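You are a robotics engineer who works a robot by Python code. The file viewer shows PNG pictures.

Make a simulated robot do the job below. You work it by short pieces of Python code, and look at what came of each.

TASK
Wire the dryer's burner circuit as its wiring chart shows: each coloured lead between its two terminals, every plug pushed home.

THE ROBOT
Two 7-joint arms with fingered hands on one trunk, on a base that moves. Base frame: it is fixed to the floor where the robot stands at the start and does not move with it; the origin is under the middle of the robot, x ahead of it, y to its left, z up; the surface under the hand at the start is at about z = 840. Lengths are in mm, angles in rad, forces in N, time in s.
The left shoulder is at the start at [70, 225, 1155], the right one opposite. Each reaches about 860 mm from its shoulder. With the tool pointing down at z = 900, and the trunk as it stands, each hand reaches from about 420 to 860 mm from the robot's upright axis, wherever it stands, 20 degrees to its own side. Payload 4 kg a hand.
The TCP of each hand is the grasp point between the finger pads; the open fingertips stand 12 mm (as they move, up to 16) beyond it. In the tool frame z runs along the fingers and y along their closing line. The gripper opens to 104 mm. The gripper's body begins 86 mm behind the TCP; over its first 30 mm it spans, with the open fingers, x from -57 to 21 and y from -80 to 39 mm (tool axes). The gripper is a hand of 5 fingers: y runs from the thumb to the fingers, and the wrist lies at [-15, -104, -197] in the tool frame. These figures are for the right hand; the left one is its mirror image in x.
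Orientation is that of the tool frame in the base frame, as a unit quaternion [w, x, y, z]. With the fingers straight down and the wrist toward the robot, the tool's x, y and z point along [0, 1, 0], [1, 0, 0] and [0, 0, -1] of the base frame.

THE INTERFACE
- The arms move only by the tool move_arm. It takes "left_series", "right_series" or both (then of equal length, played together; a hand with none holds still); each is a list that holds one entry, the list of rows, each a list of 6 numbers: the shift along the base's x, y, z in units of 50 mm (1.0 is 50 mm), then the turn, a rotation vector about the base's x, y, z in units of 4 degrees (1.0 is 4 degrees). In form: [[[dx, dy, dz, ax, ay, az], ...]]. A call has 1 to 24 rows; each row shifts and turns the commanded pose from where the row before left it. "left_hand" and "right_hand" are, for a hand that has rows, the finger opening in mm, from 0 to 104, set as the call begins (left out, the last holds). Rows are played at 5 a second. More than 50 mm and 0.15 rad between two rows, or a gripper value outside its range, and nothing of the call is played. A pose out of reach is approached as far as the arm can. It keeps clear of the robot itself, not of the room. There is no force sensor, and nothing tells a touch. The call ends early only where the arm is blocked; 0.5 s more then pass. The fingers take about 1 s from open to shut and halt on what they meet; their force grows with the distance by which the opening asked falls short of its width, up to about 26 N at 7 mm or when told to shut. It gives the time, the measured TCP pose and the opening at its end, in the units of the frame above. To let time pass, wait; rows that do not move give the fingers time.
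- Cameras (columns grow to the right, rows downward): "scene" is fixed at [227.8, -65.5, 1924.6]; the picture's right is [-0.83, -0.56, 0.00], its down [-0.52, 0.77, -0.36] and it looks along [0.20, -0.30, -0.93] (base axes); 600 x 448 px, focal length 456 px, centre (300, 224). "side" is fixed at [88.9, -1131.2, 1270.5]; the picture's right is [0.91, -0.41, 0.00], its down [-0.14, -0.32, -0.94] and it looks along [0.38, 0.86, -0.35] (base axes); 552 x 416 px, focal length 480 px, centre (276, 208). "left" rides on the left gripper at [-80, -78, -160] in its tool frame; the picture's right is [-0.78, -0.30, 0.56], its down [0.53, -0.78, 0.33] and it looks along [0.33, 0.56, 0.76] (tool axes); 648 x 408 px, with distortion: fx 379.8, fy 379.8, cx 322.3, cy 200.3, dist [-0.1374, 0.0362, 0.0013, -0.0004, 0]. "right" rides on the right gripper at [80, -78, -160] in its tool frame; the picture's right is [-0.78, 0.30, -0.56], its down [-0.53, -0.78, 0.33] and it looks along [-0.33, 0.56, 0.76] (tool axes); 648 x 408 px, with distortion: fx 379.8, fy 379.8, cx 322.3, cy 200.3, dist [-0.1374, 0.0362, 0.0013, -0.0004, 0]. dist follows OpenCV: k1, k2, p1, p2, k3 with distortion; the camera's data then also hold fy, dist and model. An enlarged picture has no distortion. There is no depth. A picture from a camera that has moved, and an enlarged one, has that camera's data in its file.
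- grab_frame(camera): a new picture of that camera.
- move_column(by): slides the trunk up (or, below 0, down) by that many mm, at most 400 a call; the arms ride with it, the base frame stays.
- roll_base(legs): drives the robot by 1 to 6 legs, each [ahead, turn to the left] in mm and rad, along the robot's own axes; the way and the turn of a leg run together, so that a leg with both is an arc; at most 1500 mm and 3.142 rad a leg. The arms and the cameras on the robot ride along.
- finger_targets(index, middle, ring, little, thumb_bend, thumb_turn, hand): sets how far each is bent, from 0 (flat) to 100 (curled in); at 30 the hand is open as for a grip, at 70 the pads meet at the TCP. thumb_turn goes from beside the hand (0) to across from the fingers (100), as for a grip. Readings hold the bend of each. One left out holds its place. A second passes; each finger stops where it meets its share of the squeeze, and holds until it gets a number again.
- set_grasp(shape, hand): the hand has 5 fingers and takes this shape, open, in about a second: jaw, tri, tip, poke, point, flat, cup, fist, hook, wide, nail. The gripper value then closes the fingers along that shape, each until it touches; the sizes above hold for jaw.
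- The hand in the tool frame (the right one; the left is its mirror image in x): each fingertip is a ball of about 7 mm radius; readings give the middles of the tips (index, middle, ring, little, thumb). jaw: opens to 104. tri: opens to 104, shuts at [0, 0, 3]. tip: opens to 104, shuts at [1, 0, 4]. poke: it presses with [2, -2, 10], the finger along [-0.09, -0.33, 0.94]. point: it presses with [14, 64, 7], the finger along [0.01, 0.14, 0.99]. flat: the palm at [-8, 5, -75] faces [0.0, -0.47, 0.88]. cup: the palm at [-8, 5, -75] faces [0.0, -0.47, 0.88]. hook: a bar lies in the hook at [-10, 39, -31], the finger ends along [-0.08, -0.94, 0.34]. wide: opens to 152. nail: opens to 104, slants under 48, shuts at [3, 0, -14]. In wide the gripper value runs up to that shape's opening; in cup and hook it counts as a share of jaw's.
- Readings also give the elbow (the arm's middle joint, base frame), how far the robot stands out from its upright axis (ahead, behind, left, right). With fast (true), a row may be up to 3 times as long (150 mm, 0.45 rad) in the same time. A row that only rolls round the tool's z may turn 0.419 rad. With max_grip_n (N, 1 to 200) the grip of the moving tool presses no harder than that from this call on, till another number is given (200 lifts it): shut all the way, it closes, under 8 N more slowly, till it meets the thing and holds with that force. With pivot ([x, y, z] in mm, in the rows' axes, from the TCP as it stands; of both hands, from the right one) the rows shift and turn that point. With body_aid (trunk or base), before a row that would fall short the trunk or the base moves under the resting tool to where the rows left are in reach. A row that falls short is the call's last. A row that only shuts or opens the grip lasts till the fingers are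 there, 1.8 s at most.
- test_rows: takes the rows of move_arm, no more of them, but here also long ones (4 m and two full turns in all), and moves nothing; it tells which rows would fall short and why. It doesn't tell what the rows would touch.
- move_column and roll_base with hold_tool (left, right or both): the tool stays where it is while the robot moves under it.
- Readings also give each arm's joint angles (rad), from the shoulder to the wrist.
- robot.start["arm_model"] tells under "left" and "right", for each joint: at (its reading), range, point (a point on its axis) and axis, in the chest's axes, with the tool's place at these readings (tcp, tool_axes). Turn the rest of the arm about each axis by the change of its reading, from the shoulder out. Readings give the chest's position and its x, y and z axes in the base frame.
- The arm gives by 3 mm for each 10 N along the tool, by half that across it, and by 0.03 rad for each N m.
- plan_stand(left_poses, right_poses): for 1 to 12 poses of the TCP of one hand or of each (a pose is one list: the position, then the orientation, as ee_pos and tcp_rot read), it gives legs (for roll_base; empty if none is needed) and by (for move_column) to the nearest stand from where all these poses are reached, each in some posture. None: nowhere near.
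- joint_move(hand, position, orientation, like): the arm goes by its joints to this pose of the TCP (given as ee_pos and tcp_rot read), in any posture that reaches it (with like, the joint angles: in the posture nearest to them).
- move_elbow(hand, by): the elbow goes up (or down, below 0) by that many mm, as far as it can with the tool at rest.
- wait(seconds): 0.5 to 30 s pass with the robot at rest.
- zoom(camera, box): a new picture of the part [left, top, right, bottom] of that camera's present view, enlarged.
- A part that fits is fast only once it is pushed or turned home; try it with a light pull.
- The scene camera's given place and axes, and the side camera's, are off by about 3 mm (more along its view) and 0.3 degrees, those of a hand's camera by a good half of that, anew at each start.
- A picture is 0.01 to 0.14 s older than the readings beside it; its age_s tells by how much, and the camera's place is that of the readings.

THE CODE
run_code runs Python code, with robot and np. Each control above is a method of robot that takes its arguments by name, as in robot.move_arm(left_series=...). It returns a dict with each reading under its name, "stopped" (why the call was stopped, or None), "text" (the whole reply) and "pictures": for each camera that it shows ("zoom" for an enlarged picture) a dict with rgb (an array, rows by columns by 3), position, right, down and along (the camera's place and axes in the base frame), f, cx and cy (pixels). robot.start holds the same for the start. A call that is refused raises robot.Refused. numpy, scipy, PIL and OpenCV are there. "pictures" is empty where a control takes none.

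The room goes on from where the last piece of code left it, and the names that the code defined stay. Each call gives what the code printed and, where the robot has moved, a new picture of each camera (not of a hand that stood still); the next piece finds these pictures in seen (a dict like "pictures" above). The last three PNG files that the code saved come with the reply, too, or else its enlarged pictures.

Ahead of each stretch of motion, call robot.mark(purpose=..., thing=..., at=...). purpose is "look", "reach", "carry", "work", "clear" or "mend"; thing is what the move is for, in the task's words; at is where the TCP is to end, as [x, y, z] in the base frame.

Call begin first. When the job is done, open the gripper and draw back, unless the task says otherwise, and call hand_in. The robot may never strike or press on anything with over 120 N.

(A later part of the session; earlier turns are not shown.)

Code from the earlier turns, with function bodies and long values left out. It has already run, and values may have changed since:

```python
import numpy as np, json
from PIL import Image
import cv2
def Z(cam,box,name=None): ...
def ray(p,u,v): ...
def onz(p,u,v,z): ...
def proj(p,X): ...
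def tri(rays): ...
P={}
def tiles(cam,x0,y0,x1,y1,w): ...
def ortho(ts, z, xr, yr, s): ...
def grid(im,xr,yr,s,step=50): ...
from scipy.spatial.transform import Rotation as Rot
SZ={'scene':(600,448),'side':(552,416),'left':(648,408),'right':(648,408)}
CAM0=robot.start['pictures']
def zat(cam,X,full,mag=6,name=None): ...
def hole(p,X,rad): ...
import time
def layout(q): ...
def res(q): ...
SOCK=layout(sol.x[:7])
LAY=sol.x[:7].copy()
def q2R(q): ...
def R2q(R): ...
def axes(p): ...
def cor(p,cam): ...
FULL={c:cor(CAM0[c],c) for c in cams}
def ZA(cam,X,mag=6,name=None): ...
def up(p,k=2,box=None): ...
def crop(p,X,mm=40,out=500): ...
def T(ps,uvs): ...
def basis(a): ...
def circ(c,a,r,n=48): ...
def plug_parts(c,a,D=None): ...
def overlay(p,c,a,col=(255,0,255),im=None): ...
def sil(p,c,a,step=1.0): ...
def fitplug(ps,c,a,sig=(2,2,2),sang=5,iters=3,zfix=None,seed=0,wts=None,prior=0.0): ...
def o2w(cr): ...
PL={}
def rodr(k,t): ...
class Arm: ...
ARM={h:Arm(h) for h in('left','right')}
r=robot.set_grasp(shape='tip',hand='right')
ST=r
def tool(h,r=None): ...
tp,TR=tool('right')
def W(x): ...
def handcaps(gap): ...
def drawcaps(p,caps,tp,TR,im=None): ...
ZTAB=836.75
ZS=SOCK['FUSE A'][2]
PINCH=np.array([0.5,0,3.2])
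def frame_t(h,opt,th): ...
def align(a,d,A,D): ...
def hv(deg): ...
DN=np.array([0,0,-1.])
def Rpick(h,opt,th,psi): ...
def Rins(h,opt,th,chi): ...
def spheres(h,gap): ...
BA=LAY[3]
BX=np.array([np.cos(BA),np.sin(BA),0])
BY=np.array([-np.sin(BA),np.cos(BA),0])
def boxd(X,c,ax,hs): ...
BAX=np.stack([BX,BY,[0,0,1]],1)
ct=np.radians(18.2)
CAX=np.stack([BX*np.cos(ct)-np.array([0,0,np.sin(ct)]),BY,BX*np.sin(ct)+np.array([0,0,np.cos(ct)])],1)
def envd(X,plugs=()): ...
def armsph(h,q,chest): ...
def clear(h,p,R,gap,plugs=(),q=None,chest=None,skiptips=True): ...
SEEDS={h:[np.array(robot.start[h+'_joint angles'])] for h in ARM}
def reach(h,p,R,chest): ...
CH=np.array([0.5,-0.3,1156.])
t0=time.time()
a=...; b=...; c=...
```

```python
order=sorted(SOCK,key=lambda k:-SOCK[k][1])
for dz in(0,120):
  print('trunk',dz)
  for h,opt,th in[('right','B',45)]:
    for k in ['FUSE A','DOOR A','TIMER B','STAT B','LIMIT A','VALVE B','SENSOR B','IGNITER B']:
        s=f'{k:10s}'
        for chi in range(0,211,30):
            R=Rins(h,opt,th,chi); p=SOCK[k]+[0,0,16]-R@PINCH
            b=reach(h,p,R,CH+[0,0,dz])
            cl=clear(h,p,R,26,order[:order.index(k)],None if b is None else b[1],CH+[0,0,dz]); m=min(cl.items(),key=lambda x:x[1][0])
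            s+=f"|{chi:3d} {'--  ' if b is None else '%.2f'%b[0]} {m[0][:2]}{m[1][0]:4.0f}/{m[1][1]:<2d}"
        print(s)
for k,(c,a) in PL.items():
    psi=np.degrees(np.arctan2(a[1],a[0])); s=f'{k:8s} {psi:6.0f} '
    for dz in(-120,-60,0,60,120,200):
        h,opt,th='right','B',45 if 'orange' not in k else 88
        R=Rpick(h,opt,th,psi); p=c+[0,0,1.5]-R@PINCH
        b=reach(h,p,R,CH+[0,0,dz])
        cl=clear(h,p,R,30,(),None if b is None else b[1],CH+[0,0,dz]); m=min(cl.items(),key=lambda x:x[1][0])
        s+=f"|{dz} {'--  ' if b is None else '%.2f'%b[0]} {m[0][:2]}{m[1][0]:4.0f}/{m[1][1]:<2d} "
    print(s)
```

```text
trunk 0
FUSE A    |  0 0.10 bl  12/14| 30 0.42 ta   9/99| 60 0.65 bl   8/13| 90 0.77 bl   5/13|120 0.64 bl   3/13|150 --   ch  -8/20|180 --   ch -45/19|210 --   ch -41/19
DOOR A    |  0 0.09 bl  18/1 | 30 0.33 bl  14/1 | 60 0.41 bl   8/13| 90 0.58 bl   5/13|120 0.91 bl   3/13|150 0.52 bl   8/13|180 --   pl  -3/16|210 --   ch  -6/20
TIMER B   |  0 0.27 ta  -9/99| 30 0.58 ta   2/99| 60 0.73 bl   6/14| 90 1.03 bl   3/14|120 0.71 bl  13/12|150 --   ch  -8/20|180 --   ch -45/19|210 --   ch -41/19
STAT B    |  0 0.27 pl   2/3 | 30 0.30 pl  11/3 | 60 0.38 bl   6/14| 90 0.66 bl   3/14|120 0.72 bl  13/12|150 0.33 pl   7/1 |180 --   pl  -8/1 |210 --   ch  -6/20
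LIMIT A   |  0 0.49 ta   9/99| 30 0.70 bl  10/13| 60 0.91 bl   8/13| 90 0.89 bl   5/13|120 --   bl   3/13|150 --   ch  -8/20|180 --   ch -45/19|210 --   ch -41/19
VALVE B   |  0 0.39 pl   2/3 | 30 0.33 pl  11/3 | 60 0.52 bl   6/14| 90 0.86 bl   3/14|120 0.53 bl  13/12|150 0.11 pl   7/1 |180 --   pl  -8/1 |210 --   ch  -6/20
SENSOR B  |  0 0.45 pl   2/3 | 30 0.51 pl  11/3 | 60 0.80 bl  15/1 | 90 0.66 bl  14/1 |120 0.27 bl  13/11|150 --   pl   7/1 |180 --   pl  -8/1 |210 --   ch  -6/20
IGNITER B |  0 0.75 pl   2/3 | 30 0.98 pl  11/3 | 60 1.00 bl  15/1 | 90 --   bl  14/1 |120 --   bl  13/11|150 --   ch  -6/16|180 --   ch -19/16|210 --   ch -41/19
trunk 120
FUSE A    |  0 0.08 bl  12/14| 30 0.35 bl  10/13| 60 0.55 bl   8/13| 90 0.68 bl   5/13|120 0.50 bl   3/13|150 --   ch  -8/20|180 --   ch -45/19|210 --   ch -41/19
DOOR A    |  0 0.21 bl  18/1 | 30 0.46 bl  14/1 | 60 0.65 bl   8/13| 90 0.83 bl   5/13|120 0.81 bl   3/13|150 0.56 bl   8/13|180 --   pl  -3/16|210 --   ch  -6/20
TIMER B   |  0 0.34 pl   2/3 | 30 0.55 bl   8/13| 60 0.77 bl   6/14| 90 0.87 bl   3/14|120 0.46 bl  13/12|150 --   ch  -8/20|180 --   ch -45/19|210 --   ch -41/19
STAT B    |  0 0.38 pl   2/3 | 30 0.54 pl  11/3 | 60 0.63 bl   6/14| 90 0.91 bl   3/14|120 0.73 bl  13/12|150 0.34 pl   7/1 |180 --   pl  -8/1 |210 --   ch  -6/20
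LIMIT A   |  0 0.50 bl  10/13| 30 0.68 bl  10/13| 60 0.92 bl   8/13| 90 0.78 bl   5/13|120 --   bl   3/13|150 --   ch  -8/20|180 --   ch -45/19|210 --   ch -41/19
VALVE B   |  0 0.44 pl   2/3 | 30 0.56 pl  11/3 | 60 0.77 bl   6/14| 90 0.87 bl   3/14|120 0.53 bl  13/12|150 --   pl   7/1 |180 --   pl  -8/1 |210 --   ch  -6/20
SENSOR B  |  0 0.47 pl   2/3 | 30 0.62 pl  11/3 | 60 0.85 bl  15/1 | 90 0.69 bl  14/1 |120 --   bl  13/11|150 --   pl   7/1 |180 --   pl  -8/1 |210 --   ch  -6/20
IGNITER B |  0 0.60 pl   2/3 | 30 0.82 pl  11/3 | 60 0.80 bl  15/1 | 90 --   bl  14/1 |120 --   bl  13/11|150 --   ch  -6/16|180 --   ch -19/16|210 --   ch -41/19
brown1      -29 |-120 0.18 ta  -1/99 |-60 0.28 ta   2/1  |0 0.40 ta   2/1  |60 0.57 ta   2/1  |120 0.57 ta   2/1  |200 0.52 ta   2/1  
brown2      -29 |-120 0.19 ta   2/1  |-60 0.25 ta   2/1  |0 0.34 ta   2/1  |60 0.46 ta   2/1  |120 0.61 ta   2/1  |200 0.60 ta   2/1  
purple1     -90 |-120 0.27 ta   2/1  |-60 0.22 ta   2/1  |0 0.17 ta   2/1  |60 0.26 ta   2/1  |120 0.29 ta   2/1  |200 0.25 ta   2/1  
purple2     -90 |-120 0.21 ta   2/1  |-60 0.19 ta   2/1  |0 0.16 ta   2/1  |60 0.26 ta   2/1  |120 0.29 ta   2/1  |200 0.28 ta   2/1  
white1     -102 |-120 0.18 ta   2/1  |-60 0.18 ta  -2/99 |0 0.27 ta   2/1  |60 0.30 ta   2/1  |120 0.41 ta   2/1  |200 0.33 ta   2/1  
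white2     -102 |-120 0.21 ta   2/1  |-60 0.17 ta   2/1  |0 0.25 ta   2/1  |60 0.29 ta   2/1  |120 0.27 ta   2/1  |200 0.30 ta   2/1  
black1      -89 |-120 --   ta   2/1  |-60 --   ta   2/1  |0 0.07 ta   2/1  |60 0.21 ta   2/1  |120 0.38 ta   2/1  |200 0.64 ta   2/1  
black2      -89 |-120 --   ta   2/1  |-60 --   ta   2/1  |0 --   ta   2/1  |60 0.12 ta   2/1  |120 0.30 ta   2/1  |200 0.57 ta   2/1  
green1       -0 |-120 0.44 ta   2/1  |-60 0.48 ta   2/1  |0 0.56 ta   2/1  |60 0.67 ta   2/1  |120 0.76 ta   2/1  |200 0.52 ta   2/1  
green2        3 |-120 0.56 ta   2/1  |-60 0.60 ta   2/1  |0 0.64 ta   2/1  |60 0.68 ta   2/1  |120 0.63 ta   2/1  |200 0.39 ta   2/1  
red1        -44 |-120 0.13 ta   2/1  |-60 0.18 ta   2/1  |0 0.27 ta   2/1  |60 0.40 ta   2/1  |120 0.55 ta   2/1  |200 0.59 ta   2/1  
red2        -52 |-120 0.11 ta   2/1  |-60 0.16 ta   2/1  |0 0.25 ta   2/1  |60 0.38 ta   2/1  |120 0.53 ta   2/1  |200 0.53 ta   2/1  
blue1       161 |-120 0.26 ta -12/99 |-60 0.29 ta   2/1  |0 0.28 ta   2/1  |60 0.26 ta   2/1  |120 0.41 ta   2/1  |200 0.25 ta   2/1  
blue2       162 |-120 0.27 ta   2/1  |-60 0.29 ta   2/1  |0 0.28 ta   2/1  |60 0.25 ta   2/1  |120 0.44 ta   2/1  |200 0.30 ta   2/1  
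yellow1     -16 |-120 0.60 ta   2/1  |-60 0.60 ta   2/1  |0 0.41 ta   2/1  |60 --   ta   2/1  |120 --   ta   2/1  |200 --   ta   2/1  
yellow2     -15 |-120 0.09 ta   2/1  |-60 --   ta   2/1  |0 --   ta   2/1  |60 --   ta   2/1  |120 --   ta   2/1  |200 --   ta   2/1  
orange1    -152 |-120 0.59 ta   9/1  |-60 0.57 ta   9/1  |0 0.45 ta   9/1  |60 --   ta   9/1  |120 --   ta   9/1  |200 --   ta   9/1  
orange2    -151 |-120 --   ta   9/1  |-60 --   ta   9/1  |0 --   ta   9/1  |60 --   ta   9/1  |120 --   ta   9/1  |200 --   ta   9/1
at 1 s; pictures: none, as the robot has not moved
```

```python
CAMT={}
for h in('left','right'):
    p0,R0=tool(h,robot.start); c=FULL[h] if h=='left' else cor(CAM0[h],h)
    CAMT[h]=(R0.T@(c['position']-p0),R0.T@axes(c))
print(CAMT)
def camfrom(h,p,R):
    o,A=CAMT[h]; A=R@A; q=dict(CAM0[h]); q.update(position=p+R@o,right=A[:,0],down=A[:,1],along=A[:,2],cor=True); return q
CH1=CH+[0,0,110]
tgt=np.array([590,-190,863.])
outs=[]
for C in[(430,260,1100),(460,300,1100),(400,230,1120),(480,250,1120)]:
  for uv in[(450,150),(500,200),(430,110)]:
    for roll in range(-180,180,20):
        C=np.array(C,float); w=tgt-C; w/=np.linalg.norm(w)
        dt=CAMT['left'][1]@np.array([(uv[0]-322)/380,(uv[1]-200)/380,1]); dt/=np.linalg.norm(dt)
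        u1=np.cross(dt,[1,0,0]);u1/=np.linalg.norm(u1); u2=np.cross(w,[0,0,1]);u2/=np.linalg.norm(u2)
        R=rodr(w,np.radians(roll))@align(dt,u1,w,u2); p=C-R@CAMT['left'][0]
        cl=clear('left',p,R,104,(),skiptips=False); m=min(v[0] for v in cl.values())
        if m<70: continue
        b=reach('left',p,R,CH1)
        if b is None or b[0]<0.2: continue
        cam=camfrom('left',p,R); px=proj(cam,np.array([SOCK[k] for k in['FUSE A','DOOR A','IGNITER B','SENSOR B']]))
        S=spheres('left',104); X=p+S[:,:3]@R.T
        ang=np.degrees(np.linalg.norm(Rot.from_matrix(R@tool('left')[1].T).as_rotvec()))
        outs.append((p,R,b[1]))
        print(len(outs)-1,C,uv,roll,'tcp',p.round(),'m',round(b[0],2),'cl',m,'miny',(X[:,1]-S[:,3]).min().round(),'turn',round(ang),px.round().astype(int).tolist())
```

```text
3.0 turn 96 [[364, -26], [362, 93], [499, 164], [475, 203]]
140 [ 400.  230. 1120.] (430, 110) 160 tcp [393.  95. 980.] m 0.37 cl 90.7 miny 79.0 turn 80 [[322, 8], [359, 117], [515, 136], [505, 182]]
141 [ 480.  250. 1120.] (450, 150) -180 tcp [491. 134. 964.] m 0.74 cl 89.1 miny 108.0 turn 65 [[317, 116], [396, 199], [527, 119], [541, 169]]
142 [ 480.  250. 1120.] (450, 150) -160 tcp [518. 142. 963.] m 0.71 cl 104.0 miny 107.0 turn 59 [[314, 161], [415, 213], [511, 95], [542, 136]]
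143 [ 480.  250. 1120.] (450, 150) -140 tcp [545. 144. 970.] m 0.73 cl 109.8 miny 100.0 turn 59 [[324, 205], [438, 221], [487, 78], [531, 105]]
144 [ 480.  250. 1120.] (450, 150) -120 tcp [569. 141. 985.] m 0.74 cl 114.8 miny 89.0 turn 64 [[349, 243], [463, 221], [459, 71], [510, 80]]
145 [ 480.  250. 1120.] (450, 150) -100 tcp [ 586.  134. 1006.] m 0.74 cl 130.2 miny 75.0 turn 74 [[385, 271], [487, 212], [431, 73], [481, 65]]
146 [ 480.  250. 1120.] (450, 150) -80 tcp [ 596.  122. 1030.] m 0.75 cl 154.1 miny 60.0 turn 87 [[429, 287], [506, 195], [405, 85], [449, 61]]
147 [ 480.  250. 1120.] (450, 150) -60 tcp [ 595.  108. 1054.] m 0.77 cl 183.7 miny 44.0 turn 102 [[478, 287], [519, 173], [385, 104], [418, 67]]
148 [ 480.  250. 1120.] (450, 150) -40 tcp [ 586.   92. 1076.] m 0.81 cl 200.1 miny 32.0 turn 119 [[526, 271], [523, 147], [373, 129], [391, 84]]
149 [ 480.  250. 1120.] (450, 150) -20 tcp [ 568.   78. 1092.] m 0.79 cl 204.8 miny 22.0 turn 135 [[566, 239], [518, 122], [370, 155], [372, 108]]
150 [ 480.  250. 1120.] (450, 150) 0 tcp [ 544.   67. 1102.] m 0.66 cl 221.0 miny 18.0 turn 153 [[594, 194], [504, 100], [375, 181], [362, 136]]
151 [ 480.  250. 1120.] (450, 150) 20 tcp [ 517.   60. 1103.] m 0.52 cl 215.9 miny 20.0 turn 170 [[602, 142], [482, 85], [389, 203], [362, 166]]
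152 [ 480.  250. 1120.] (450, 150) 40 tcp [ 489.   57. 1095.] m 0.41 cl 205.4 miny 26.0 turn 173 [[591, 89], [457, 79], [410, 220], [371, 193]]
153 [ 480.  250. 1120.] (450, 150) 60 tcp [ 466.   60. 1080.] m 0.36 cl 181.3 miny 37.0 turn 155 [[560, 46], [432, 82], [436, 229], [390, 216]]
154 [ 480.  250. 1120.] (450, 150) 80 tcp [ 448.   68. 1060.] m 0.27 cl 156.0 miny 51.0 turn 138 [[515, 17], [409, 92], [463, 229], [415, 232]]
155 [ 480.  250. 1120.] (450, 150) 100 tcp [ 439.   79. 1036.] m 0.36 cl 132.4 miny 67.0 turn 121 [[463, 6], [391, 110], [490, 220], [445, 239]]
156 [ 480.  250. 1120.] (450, 150) 120 tcp [ 439.   94. 1011.] m 0.44 cl 113.4 miny 81.0 turn 105 [[413, 14], [380, 132], [513, 201], [476, 236]]
157 [ 480.  250. 1120.] (450, 150) 140 tcp [449. 109. 990.] m 0.54 cl 98.2 miny 95.0 turn 90 [[369, 38], [377, 155], [527, 177], [505, 222]]
158 [ 480.  250. 1120.] (450, 150) 160 tcp [467. 123. 973.] m 0.67 cl 87.1 miny 104.0 turn 76 [[336, 73], [383, 179], [533, 148], [527, 199]]
159 [ 480.  250. 1120.] (500, 200) -180 tcp [518. 145. 960.] m 0.77 cl 90.5 miny 128.0 turn 61 [[363, 160], [439, 247], [579, 170], [594, 222]]
160 [ 480.  250. 1120.] (500, 200) -160 tcp [547. 148. 968.] m 0.86 cl 112.6 miny 121.0 turn 56 [[357, 205], [459, 263], [562, 145], [595, 188]]
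161 [ 480.  250. 1120.] (500, 200) -140 tcp [572. 145. 984.] m 0.87 cl 117.6 miny 108.0 turn 58 [[366, 249], [483, 272], [537, 127], [584, 155]]
162 [ 480.  250. 1120.] (500, 200) -120 tcp [ 590.  136. 1006.] m 0.85 cl 128.5 miny 90.0 turn 65 [[389, 290], [509, 273], [508, 119], [561, 130]]
163 [ 480.  250. 1120.] (500, 200) -100 tcp [ 599.  124. 1031.] m 0.82 cl 147.7 miny 71.0 turn 76 [[425, 322], [535, 265], [478, 121], [531, 114]]
164 [ 480.  250. 1120.] (500, 200) -80 tcp [ 599.  109. 1057.] m 0.78 cl 173.0 miny 52.0 turn 90 [[472, 341], [557, 248], [452, 132], [498, 109]]
165 [ 480.  250. 1120.] (500, 200) -60 tcp [ 588.   93. 1079.] m 0.75 cl 201.3 miny 35.0 turn 106 [[524, 345], [571, 225], [431, 151], [465, 115]]
166 [ 480.  250. 1120.] (500, 200) -40 tcp [ 569.   79. 1096.] m 0.74 cl 204.3 miny 22.0 turn 122 [[577, 331], [575, 199], [418, 175], [438, 131]]
167 [ 480.  250. 1120.] (500, 200) -20 tcp [ 544.   67. 1106.] m 0.75 cl 216.3 miny 16.0 turn 139 [[623, 298], [569, 172], [414, 201], [418, 154]]
168 [ 480.  250. 1120.] (500, 200) 0 tcp [ 515.   59. 1107.] m 0.69 cl 237.5 miny 16.0 turn 157 [[653, 251], [554, 150], [419, 227], [407, 182]]
169 [ 480.  250. 1120.] (500, 200) 20 tcp [ 487.   57. 1099.] m 0.46 cl 224.9 miny 23.0 turn 174 [[663, 195], [532, 134], [432, 251], [406, 212]]
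170 [ 480.  250. 1120.] (500, 200) 40 tcp [ 462.   60. 1083.] m 0.45 cl 195.2 miny 36.0 turn 168 [[648, 140], [506, 127], [454, 269], [415, 240]]
171 [ 480.  250. 1120.] (500, 200) 60 tcp [ 444.   68. 1061.] m 0.37 cl 163.1 miny 53.0 turn 150 [[614, 95], [479, 129], [480, 280], [433, 265]]
172 [ 480.  250. 1120.] (500, 200) 80 tcp [ 435.   80. 1036.] m 0.33 cl 132.5 miny 64.0 turn 133 [[566, 66], [456, 140], [510, 282], [459, 283]]
173 [ 480.  250. 1120.] (500, 200) 100 tcp [ 435.   95. 1011.] m 0.35 cl 107.2 miny 75.0 turn 116 [[512, 56], [437, 157], [539, 273], [490, 291]]
174 [ 480.  250. 1120.] (500, 200) 120 tcp [446. 111. 988.] m 0.41 cl 90.1 miny 89.0 turn 100 [[461, 63], [426, 178], [563, 255], [523, 290]]
175 [ 480.  250. 1120.] (500, 200) 140 tcp [465. 126. 971.] m 0.52 cl 83.3 miny 106.0 turn 85 [[416, 85], [422, 202], [580, 229], [555, 276]]
176 [ 480.  250. 1120.] (500, 200) 160 tcp [490. 138. 961.] m 0.64 cl 81.2 miny 124.0 turn 71 [[383, 119], [427, 226], [585, 200], [579, 253]]
177 [ 480.  250. 1120.] (430, 110) -180 tcp [471. 134. 964.] m 0.69 cl 86.9 miny 103.0 turn 67 [[296, 80], [377, 161], [506, 78], [520, 128]]
178 [ 480.  250. 1120.] (430, 110) -160 tcp [500. 145. 957.] m 0.64 cl 96.9 miny 106.0 turn 60 [[294, 126], [396, 175], [490, 54], [521, 95]]
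179 [ 480.  250. 1120.] (430, 110) -140 tcp [530. 151. 960.] m 0.66 cl 104.4 miny 104.0 turn 58 [[306, 170], [419, 182], [467, 37], [511, 64]]
180 [ 480.  250. 1120.] (430, 110) -120 tcp [559. 151. 972.] m 0.69 cl 106.7 miny 97.0 turn 63 [[332, 206], [444, 181], [439, 30], [490, 39]]
181 [ 480.  250. 1120.] (430, 110) -100 tcp [582. 146. 991.] m 0.72 cl 121.1 miny 85.0 turn 72 [[368, 233], [467, 172], [410, 33], [461, 23]]
182 [ 480.  250. 1120.] (430, 110) -80 tcp [ 598.  136. 1016.] m 0.75 cl 145.6 miny 71.0 turn 85 [[412, 247], [486, 155], [384, 45], [428, 19]]
183 [ 480.  250. 1120.] (430, 110) -60 tcp [ 604.  121. 1043.] m 0.8 cl 177.5 miny 56.0 turn 100 [[459, 246], [499, 132], [364, 66], [397, 27]]
184 [ 480.  250. 1120.] (430, 110) -40 tcp [ 599.  105. 1069.] m 0.88 cl 200.7 miny 42.0 turn 116 [[505, 229], [503, 107], [353, 91], [370, 45]]
185 [ 480.  250. 1120.] (430, 110) -20 tcp [ 585.   88. 1091.] m 0.77 cl 201.3 miny 30.0 turn 132 [[545, 197], [497, 81], [350, 118], [351, 70]]
186 [ 480.  250. 1120.] (430, 110) 0 tcp [ 562.   74. 1106.] m 0.64 cl 214.9 miny 22.0 turn 149 [[571, 152], [483, 60], [356, 144], [342, 99]]
187 [ 480.  250. 1120.] (430, 110) 20 tcp [ 533.   63. 1112.] m 0.51 cl 219.8 miny 19.0 turn 167 [[580, 100], [462, 45], [371, 166], [342, 129]]
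188 [ 480.  250. 1120.] (430, 110) 40 tcp [ 503.   57. 1110.] m 0.35 cl 212.2 miny 21.0 turn 176 [[570, 47], [437, 38], [392, 182], [353, 156]]
189 [ 480.  250. 1120.] (430, 110) 60 tcp [ 474.   57. 1098.] m 0.35 cl 198.8 miny 28.0 turn 158 [[539, 3], [411, 41], [417, 190], [372, 179]]
190 [ 480.  250. 1120.] (430, 110) 80 tcp [ 451.   62. 1078.] m 0.31 cl 175.4 miny 40.0 turn 141 [[495, -27], [388, 53], [445, 189], [397, 194]]
191 [ 480.  250. 1120.] (430, 110) 100 tcp [ 435.   73. 1054.] m 0.37 cl 151.4 miny 54.0 turn 124 [[442, -38], [370, 71], [471, 179], [427, 200]]
192 [ 480.  250. 1120.] (430, 110) 120 tcp [ 429.   87. 1027.] m 0.45 cl 129.1 miny 69.0 turn 108 [[390, -29], [360, 94], [492, 161], [457, 195]]
193 [ 480.  250. 1120.] (430, 110) 140 tcp [ 434.  103. 1001.] m 0.56 cl 106.2 miny 83.0 turn 92 [[346, -3], [358, 118], [507, 136], [485, 181]]
194 [ 480.  250. 1120.] (430, 110) 160 tcp [448. 120. 979.] m 0.69 cl 90.1 miny 95.0 turn 78 [[313, 35], [364, 141], [512, 107], [507, 158]]
at 1 s; pictures: none, as the robot has not moved
```

```python
from scipy.spatial.transform import Slerp
from scipy.interpolate import PchipInterpolator
CMD={h:tool(h) for h in('left','right')}
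def rv(R): return Rot.from_matrix(R).as_rotvec()
def plan(h,wps,step=42,astep=0.13,start=None,ease=True):
    """poses along waypoints [(p,R[,step])...], corners rounded"""
    p0,R0=start or CMD[h]; ps=[np.array(p0,float)];Rs=[R0];ts=[0.]
    for w in wps:
        st=w[2] if len(w)>2 else step
        n=max(np.linalg.norm(w[0]-ps[-1])/st,np.linalg.norm(rv(w[1]@Rs[-1].T))/astep,0.3)
        ts.append(ts[-1]+n);ps.append(np.array(w[0],float));Rs.append(w[1])
    ts=np.array(ts);ps=np.array(ps); sl=Slerp(ts,Rot.from_matrix(np.array(Rs)))
    N=int(np.ceil(ts[-1]-1e-6)); u=np.arange(1,N+1)*ts[-1]/N
    if ease and N>=4:
        w=np.ones(N+2); w[0]=.5; w[-2]=.7; w[-1]=.35; u=np.cumsum(w)/w.sum()*ts[-1]
        if (np.diff(np.r_[0,u]).max()>1.12): w=np.r_[w[:1],1,w[1:]]; u=np.cumsum(w)/w.sum()*ts[-1]
    u=np.minimum(u,ts[-1])
    return [(np.array([np.interp(t,ts,ps[:,i]) for i in range(3)]),sl(t).as_matrix()) for t in u]
def torows(h,poses,start=None):
    p,R=start or CMD[h]; rows=[]
    for q,S in poses:
        rows.append([float(x) for x in np.r_[(q-p)/50,np.degrees(rv(S@R.T))/4]]); p,R=q,S
    return rows
def upd(r):
    global ST
    ST=r
    for c,p in r['pictures'].items():
        if c in FULL: FULL[c]=cor(p,c)
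def rep(h):
    p,R=tool(h); print(f"t={ST['time_s']} {h} at {p} err {p-CMD[h][0]} rot {np.degrees(rv(R@CMD[h][1].T))} gap {ST[h+'_finger_gap']} chest z {ST['chest position'][2]} elbow {ST[h+'_elbow']} stopped {ST['stopped']}")
def go(h,poses,gap=None,**kw):
    for i in range(0,len(poses),24):
        seg=poses[i:i+24]; a={h+'_series':[torows(h,seg)]}
        if gap is not None and i==0: a[h+'_hand']=gap
        r=robot.move_arm(**a,**kw); upd(r); CMD[h]=seg[-1]
        p,R=tool(h)
        if r['stopped'] or np.linalg.norm(p-seg[-1][0])>12:
            print('!!',r['text'][:600]); CMD[h]=(p,R); rep(h); raise RuntimeError('move stopped')
    rep(h)
def test(h,poses):
    sub=poses if len(poses)<=24 else [poses[int(round(i))] for i in np.linspace(0,len(poses)-1,24)]
    return robot.test_rows(**{h+'_series':[torows(h,sub)]})['text']
def check(h,poses,gap,plugs=()):
    q=np.array(ST[h+'_joint angles']); ch=np.array(ST['chest position']); worst={}; mm=9
    for i,(p,R) in enumerate(poses):
        q,e,ea=ARM[h].ik(p-ch,R,q,25,0.05); mm=min(mm,np.minimum(q-ARM[h].lo,ARM[h].hi-q).min())
        if e>3 or ea>.02: worst.setdefault('ik',(i,round(e,1),round(ea,2)))
        for k,v in clear(h,p,R,gap,plugs,q,ch).items():
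            if k not in worst or v[0]<worst[k][0]: worst[k]=v+(i,)
    return len(poses),round(float(mm),2),worst
def mk(purpose,thing,at): robot.mark(purpose=purpose,thing=thing,at=[float(round(x,1)) for x in at])
mk('reach','brown lead',CMD['right'][0])
r=robot.move_column(by=110,hold_tool='both'); upd(r); rep('right'); rep('left')
CMD={h:tool(h) for h in('left','right')}
pL,RL,_=outs[160]; pL=pL+[-10,85,10]
ps=plan('left',[(pL+[20,-40,110],Rot.from_rotvec(rv(RL@CMD['left'][1].T)*0.7).as_matrix()@CMD['left'][1]),(pL,RL)])
print(check('left',ps,104)); print(test('left',ps))
```

```text
t=3.3 right at [ 392.9 -467.2 1122.8] err [ 0.1  0.2 -0.6] rot [0. 0. 0.] gap 104.1 chest z 1262.7 elbow [80.2, -506.6, 1089.5] stopped None
t=3.3 left at [ 610.8   -2.2 1164. ] err [ 0.1 -0.5 -0.5] rot [0. 0. 0.] gap 103.7 chest z 1262.7 elbow [385.7, 220.9, 1162.8] stopped None
(11, 0.14, {'table': (99.0, 0, 0), 'chart': (146.2, 0, 0), 'blocks': (99.0, 0, 0)})
every row is in reach
left fingertips at the last pose, as now bent (base frame): [[591.0, 213.0, 986.0], [595.0, 221.0, 972.0], [600.0, 234.0, 961.0], [604.0, 258.0, 960.0], [479.0, 247.0, 973.0]]
at 3 s; pictures: scene, side
```

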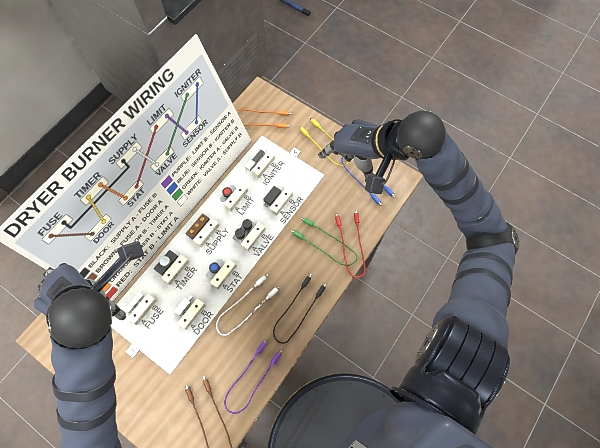

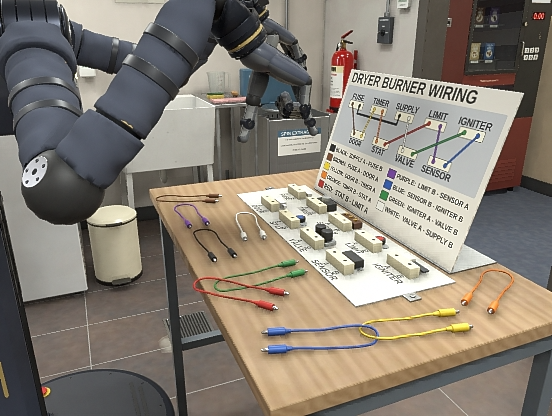

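```python
mk('look','terminals of the board',pL)
go('left',ps)
TH=45; SG=-3.0   # grip point along the plug from the body's centre
def pickpose(c,a,th=None,h='right',opt='B',up=1.6,sg=None):
    psi=np.degrees(np.arctan2(a[1],a[0])); R=Rpick(h,opt,th or TH,psi)
    return c+a*(SG if sg is None else sg)+[0,0,up]-R@PINCH,R
p1,R1=pickpose(*PL['brown1'])
def mixR(Ra,Rb,f): return Rot.from_rotvec(rv(Rb@Ra.T)*f).as_matrix()@Ra
ps=plan('right',[(p1+[0,-90,95],mixR(CMD['right'][1],R1,0.88)),(p1+[0,0,35],R1)])
print(check('right',ps,30)); print(test('right',ps))
```

```text
t=6.0 left at [538.5 233.7 978.5] err [1.66 0.92 0.16] rot [-0.13 -0.53  0.04] gap 103.7 chest z 1264.9 elbow [169.5, 397.0, 1001.7] stopped None
(17, 0.02, {'table': (36.9, 1, 16), 'chart': (276.8, 0, 14), 'blocks': (99.0, 0, 0), 'ik': (4, np.float64(5.5), np.float64(0.03))})
right hand would fall short: row 5, 6, 7, 8, 9, 10, 11, 12, 13 (row 5: joint 4 at its end (1 is at the shoulder); short by 14.0 mm and 0.035 rad; another posture of the arm reaches the last pose; with body_aid the robot looks for a place from which the rows are in reach)
right fingertips at the last pose, as now bent (base frame): [[464.0, 120.0, 880.0], [409.0, 80.0, 922.0], [412.0, 73.0, 939.0], [415.0, 72.0, 951.0], [407.0, 17.0, 880.0]]
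at 6 s; pictures: scene, left, side
```

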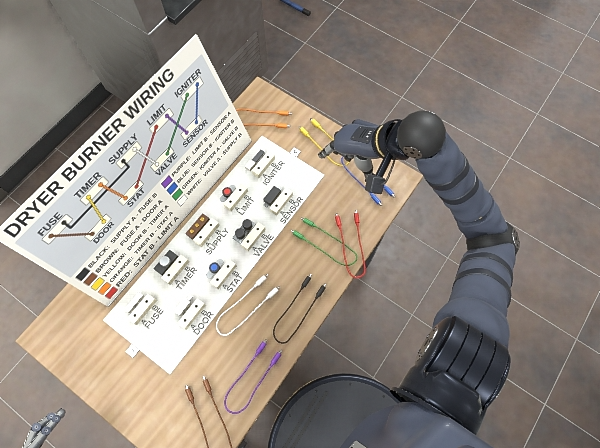

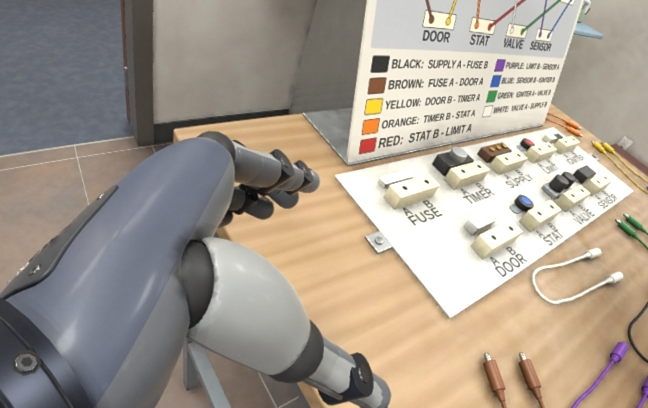

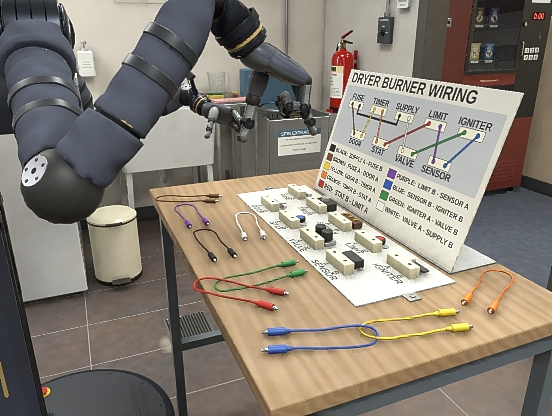

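```python
R0=CMD['right'][1]
ps=plan('right',[(np.array([485,-270,1000.]),mixR(R0,R1,0.45)),(p1+[25,-90,75],mixR(R0,R1,0.88)),(p1+[0,0,30],R1)])
print(check('right',ps,30)); t=test('right',ps); print(t)
if t.startswith('every'):
    mk('reach','brown lead',p1)
    go('right',ps,gap=28)
    print(ST['right_fingertips'],ST['right_joint angles'])
```

```text
(17, 0.18, {'table': (31.9, 1, 16), 'chart': (241.5, 1, 6), 'blocks': (87.0, 1, 12)})
every row is in reach
right fingertips at the last pose, as now bent (base frame): [[463.0, 120.0, 875.0], [408.0, 80.0, 916.0], [411.0, 73.0, 933.0], [414.0, 72.0, 945.0], [406.0, 17.0, 875.0]]
t=9.8 right at [433.5  71.7 874.4] err [-0.79  1.55 -2.46] rot [ 0.08 -0.1   0.06] gap 26.1 chest z 1264.8 elbow [183.2, -248.0, 954.8] stopped None
[[0.3, 22.4, 4.2], [-8.9, -3.8, -47.1], [-24.9, -8.7, -55.3], [-36.2, -8.0, -62.2], [0.1, -21.9, 3.8]] [0.333, 0.124, -1.22, 1.876, -0.438, -1.302, -0.035]
at 10 s; pictures: scene, right, side
```

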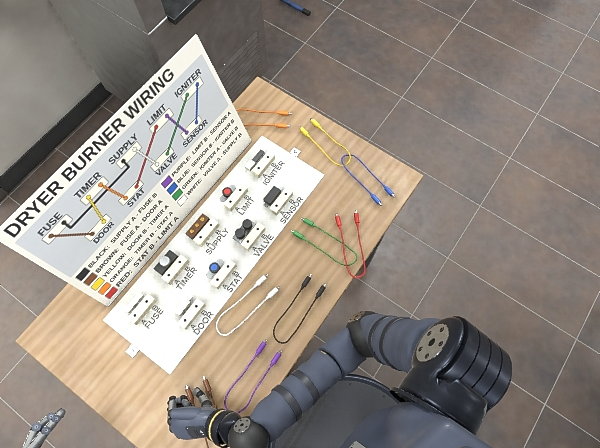

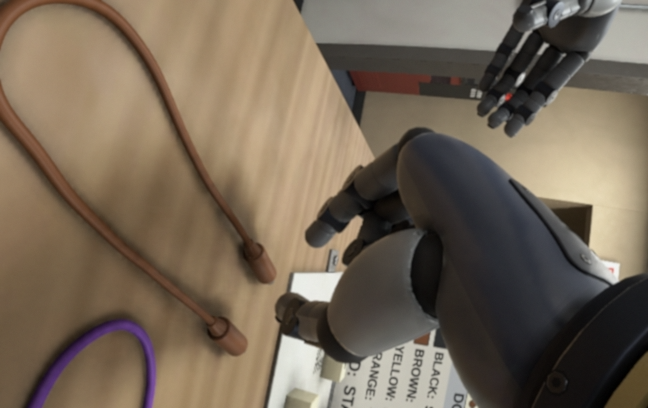

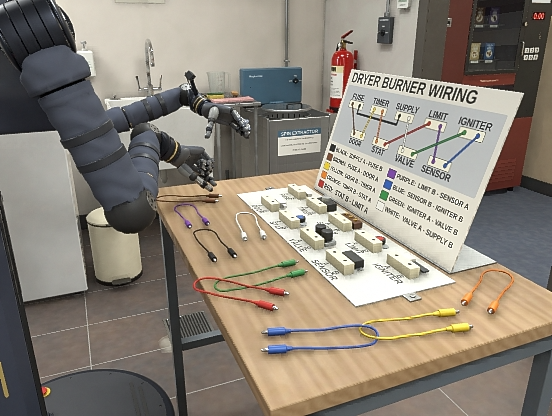

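```python
r=robot.grab_frame(camera='left'); print(list(r.keys())); print(r['text'][:300])
def fresh(cams_=('left','right')):
    for c in cams_: FULL[c]=cor(robot.grab_frame(camera=c)['pictures'][c],c)
fresh()
tp,TR=tool('right')
print('cam from reading',tp+TR@CAMT['right'][0],FULL['right']['position'])
def tips(p,im=None,h='right'):
    tp,TR=tool(h); f=ST[h+'_fingertips']
    return drawcaps(p,[(f[0],f[0],7),(f[4],f[4],7)],tp,TR,im)
X=(tp+PL['brown1'][0])/2+[0,0,8]
vs=[crop(ZA(c,X,m),X,55,500) for c,m in[('scene',6),('side',6),('left',3),('right',1.8)]]
ims=[tips(p,overlay(p,*PL['brown1'])) for p in vs]
Image.fromarray(np.vstack([np.hstack(ims[:2]),np.hstack(ims[2:])])).save('a.png')
```

```text
['stopped', 'text', 'taken', 'pictures']
taken
cam from reading [250.2   84.93 929.77] [246.79  85.11 931.23]
at 10 s; pictures: a.png
```

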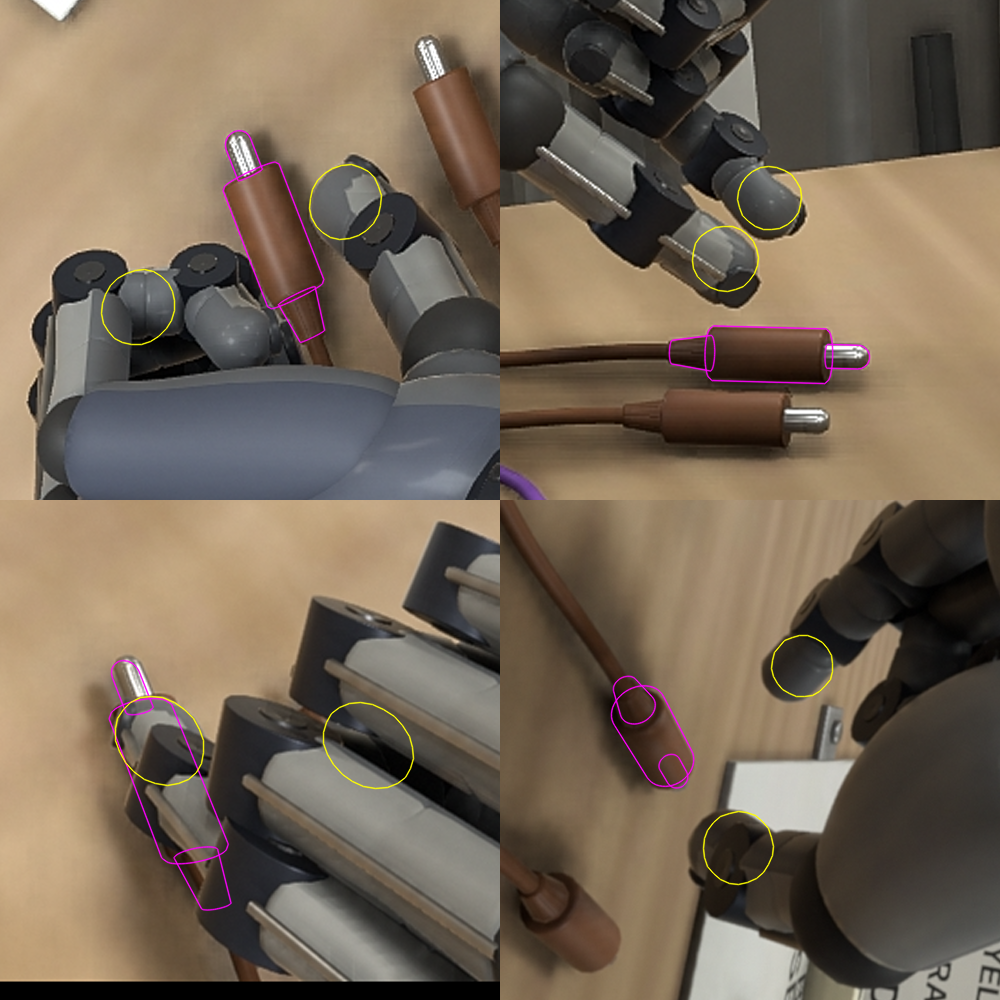

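```python
RAWM={}
for h in('left','right'):
    p0,R0=tool(h,robot.start); c=cor(CAM0[h],h); RAWM[h]=(R0.T@(c['raw'][0]-p0),R0.T@c['raw'][1])
    print(h,RAWM[h][0])
def toolc(h):
    o,A=FULL[h]['raw']; R=A@RAWM[h][1].T; return o-R@RAWM[h][0],R
for h in('left','right'):
    p,R=toolc(h); print(h,p,p-CMD[h][0],np.degrees(rv(R@CMD[h][1].T)))
r=robot.wait(seconds=0.5); upd(r); rep('right'); rep('left'); print(ST['right_fingertips'],ST['right_joint angles'],ST['robot x, y, heading'])
fresh()
for h in('left','right'):
    p,R=toolc(h); print(h,p,p-CMD[h][0],np.degrees(rv(R@CMD[h][1].T)))
```

```text
left [ -79.49  -78.81 -159.5 ]
right [  80.04  -77.   -156.58]
left [540.07 234.57 979.46] [3.22 1.79 1.12] [-0.03 -0.39  0.19]
right [430.06  72.18 875.72] [-4.22  2.03 -1.14] [-0.08 -0.04  0.2 ]
t=10.3 right at [433.5  71.3 874.4] err [-0.79  1.15 -2.46] rot [0.1  0.01 0.05] gap 26.1 chest z 1264.8 elbow [185.0, -248.7, 953.2] stopped None
t=10.3 left at [538.9 233.5 978.5] err [2.06 0.72 0.16] rot [-0.01 -0.43  0.09] gap 103.7 chest z 1264.8 elbow [169.5, 397.0, 1001.7] stopped None
[[0.3, 22.4, 4.2], [-8.9, -3.8, -47.1], [-24.9, -8.7, -55.3], [-36.2, -8.0, -62.2], [0.1, -21.9, 3.8]] [0.333, 0.126, -1.22, 1.878, -0.435, -1.302, -0.035] [4.5, -2.3, -0.0]
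left [540.07 234.45 979.47] [3.23 1.67 1.13] [-0.03 -0.39  0.19]
right [429.44  70.23 875.45] [-4.85  0.08 -1.4 ] [0.05 0.07 0.09]
at 10 s; pictures: scene, side
```

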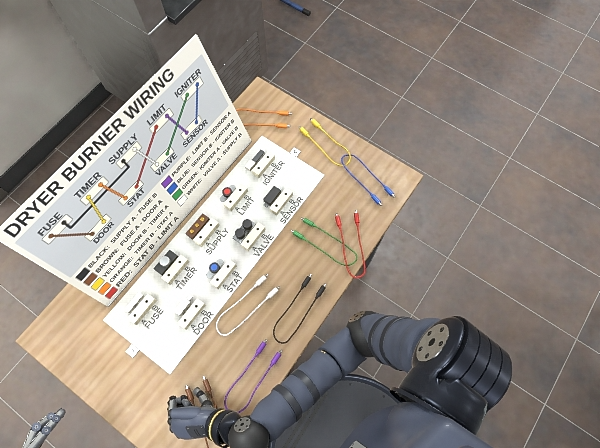

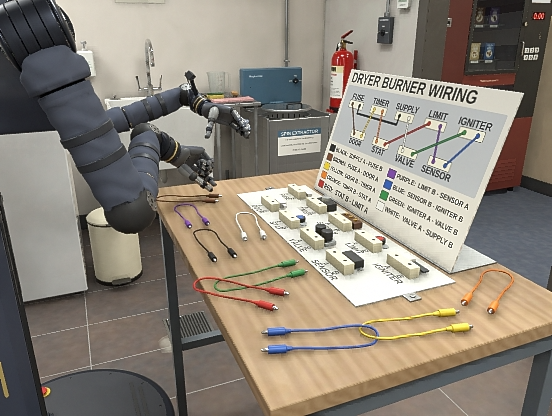

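```python
def moveby(h,d,n=None,gap=None,step=14,**kw):
    p,R=CMD[h]; d=np.array(d,float); n=n or max(1,int(np.ceil(np.linalg.norm(d)/step)))
    go(h,[(p+d*(i+1)/n,R) for i in range(n)],gap,**kw)
def look(X,mm=45,out=450,cams_=('scene','side','left','right')):
    fresh([c for c in cams_ if c in('left','right')]); vs=[]
    for c in cams_:
        d=(np.array(X)-FULL[c]['position'])@FULL[c]['along']
        m=float(np.clip(SZ[c][1]*d/FULL[c]['f']/(2.1*mm),1.05,6))
        vs.append(crop(ZA(c,X,m),X,mm,out))
    return vs
def show(ims,name='a.png',n=4):
    while len(ims)%n and len(ims)>n: ims=ims+[np.zeros_like(ims[0])]
    Image.fromarray(np.vstack([np.hstack(ims[i:i+n]) for i in range(0,len(ims),n)])).save(name)
moveby('right',[0,-0.6,-25.5],3)
vs=look(PL['brown1'][0],35,500,('scene','side','right'))
show([tips(p,overlay(p,*PL['brown1'])) for p in vs])
```

```text
t=11.3 right at [432.9  70.5 851. ] err [-1.39  0.95 -0.36] rot [ 0.08 -0.1   0.06] gap 25.8 chest z 1265.2 elbow [180.1, -254.6, 955.7] stopped None
at 11 s; pictures: scene, right, side, a.png
```

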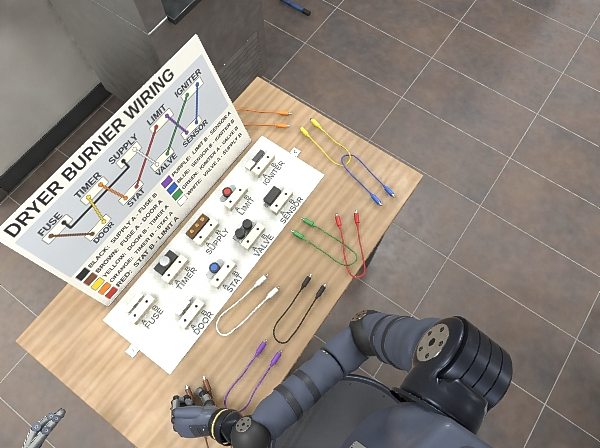

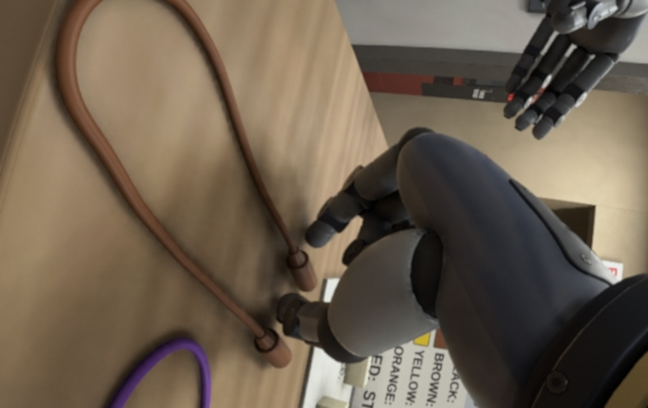

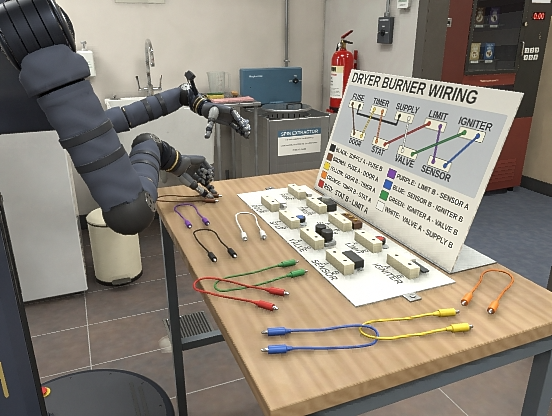

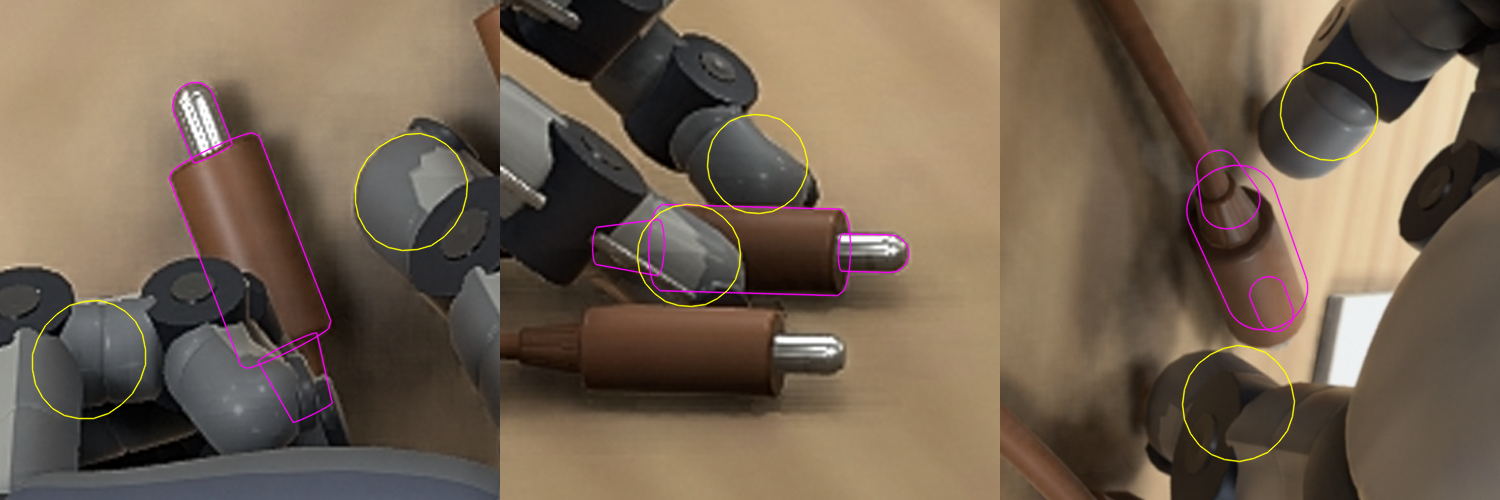

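```python
moveby('right',[0.5,0,-3.0],1)
moveby('right',[0,0,0],1,gap=0,max_grip_n=18)
print(ST['right_fingertips'])
vs=look(PL['brown1'][0],35,500,('scene','side','right'))
show([tips(p,overlay(p,*PL['brown1'])) for p in vs])
```

```text
t=12.0 right at [432.3  69.7 849.9] err [-2.49  0.15  1.54] rot [ 0.07 -0.14  0.03] gap 30.3 chest z 1265.3 elbow [181.1, -253.1, 954.4] stopped None
t=12.9 right at [432.7  69.9 850.1] err [-2.09  0.35  1.74] rot [ 0.29 -0.31  0.03] gap 19.6 chest z 1265.2 elbow [181.1, -253.1, 954.4] stopped None
[[0.7, 12.0, 1.1], [-9.7, -3.6, -52.0], [-24.6, -6.7, -61.3], [-36.6, -6.7, -66.0], [0.1, -8.8, 0.1]]
at 13 s; pictures: scene, right, side, a.png
```

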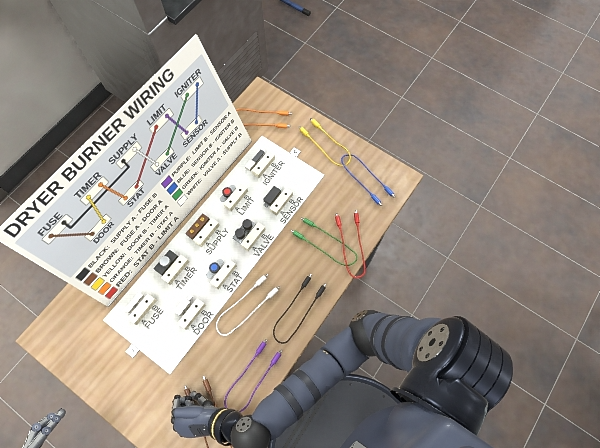

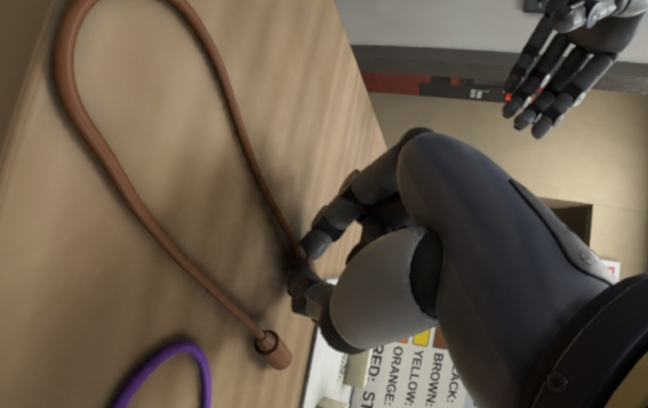

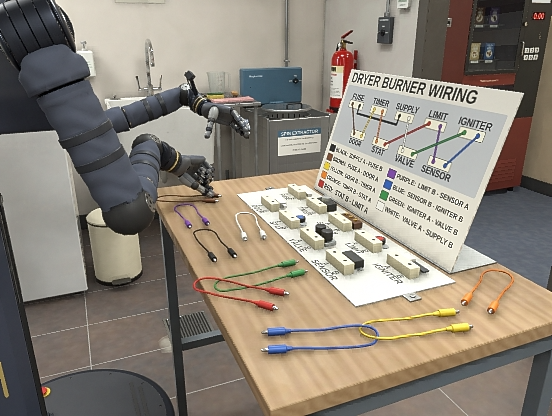

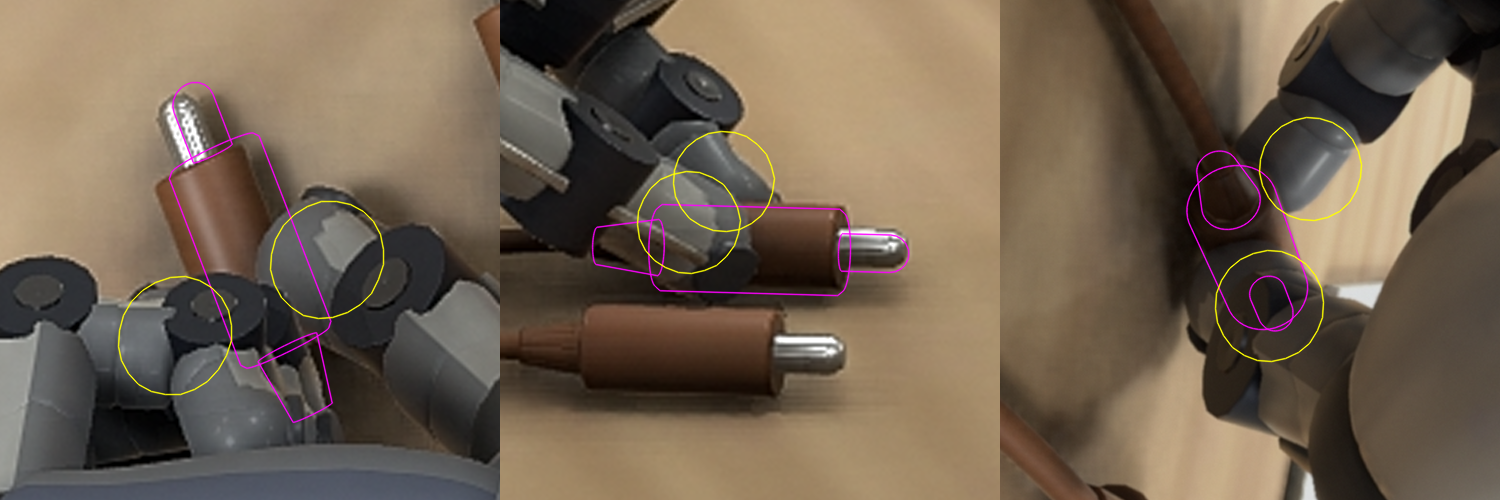

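```python
mk('carry','brown lead',SOCK['FUSE A']+[0,0,17])
moveby('right',[0,0,32],4)
print(ST['right_fingertips'])
tp,TR=tool('right')
vs=look(tp,35,500,('scene','side','left','right'))
show([tips(p) for p in vs],n=2)
```

```text
t=14.2 right at [434.1  70.9 878.6] err [-0.69  1.35 -1.76] rot [ 0.03  0.14 -0.  ] gap 0.0 chest z 1265.2 elbow [186.1, -247.4, 959.2] stopped None
[[1.5, 8.7, 4.3], [-8.8, -3.4, -46.7], [-25.1, -6.3, -55.9], [-35.3, -8.8, -62.1], [-0.6, -5.6, 3.0]]
at 14 s; pictures: scene, right, side, a.png
```

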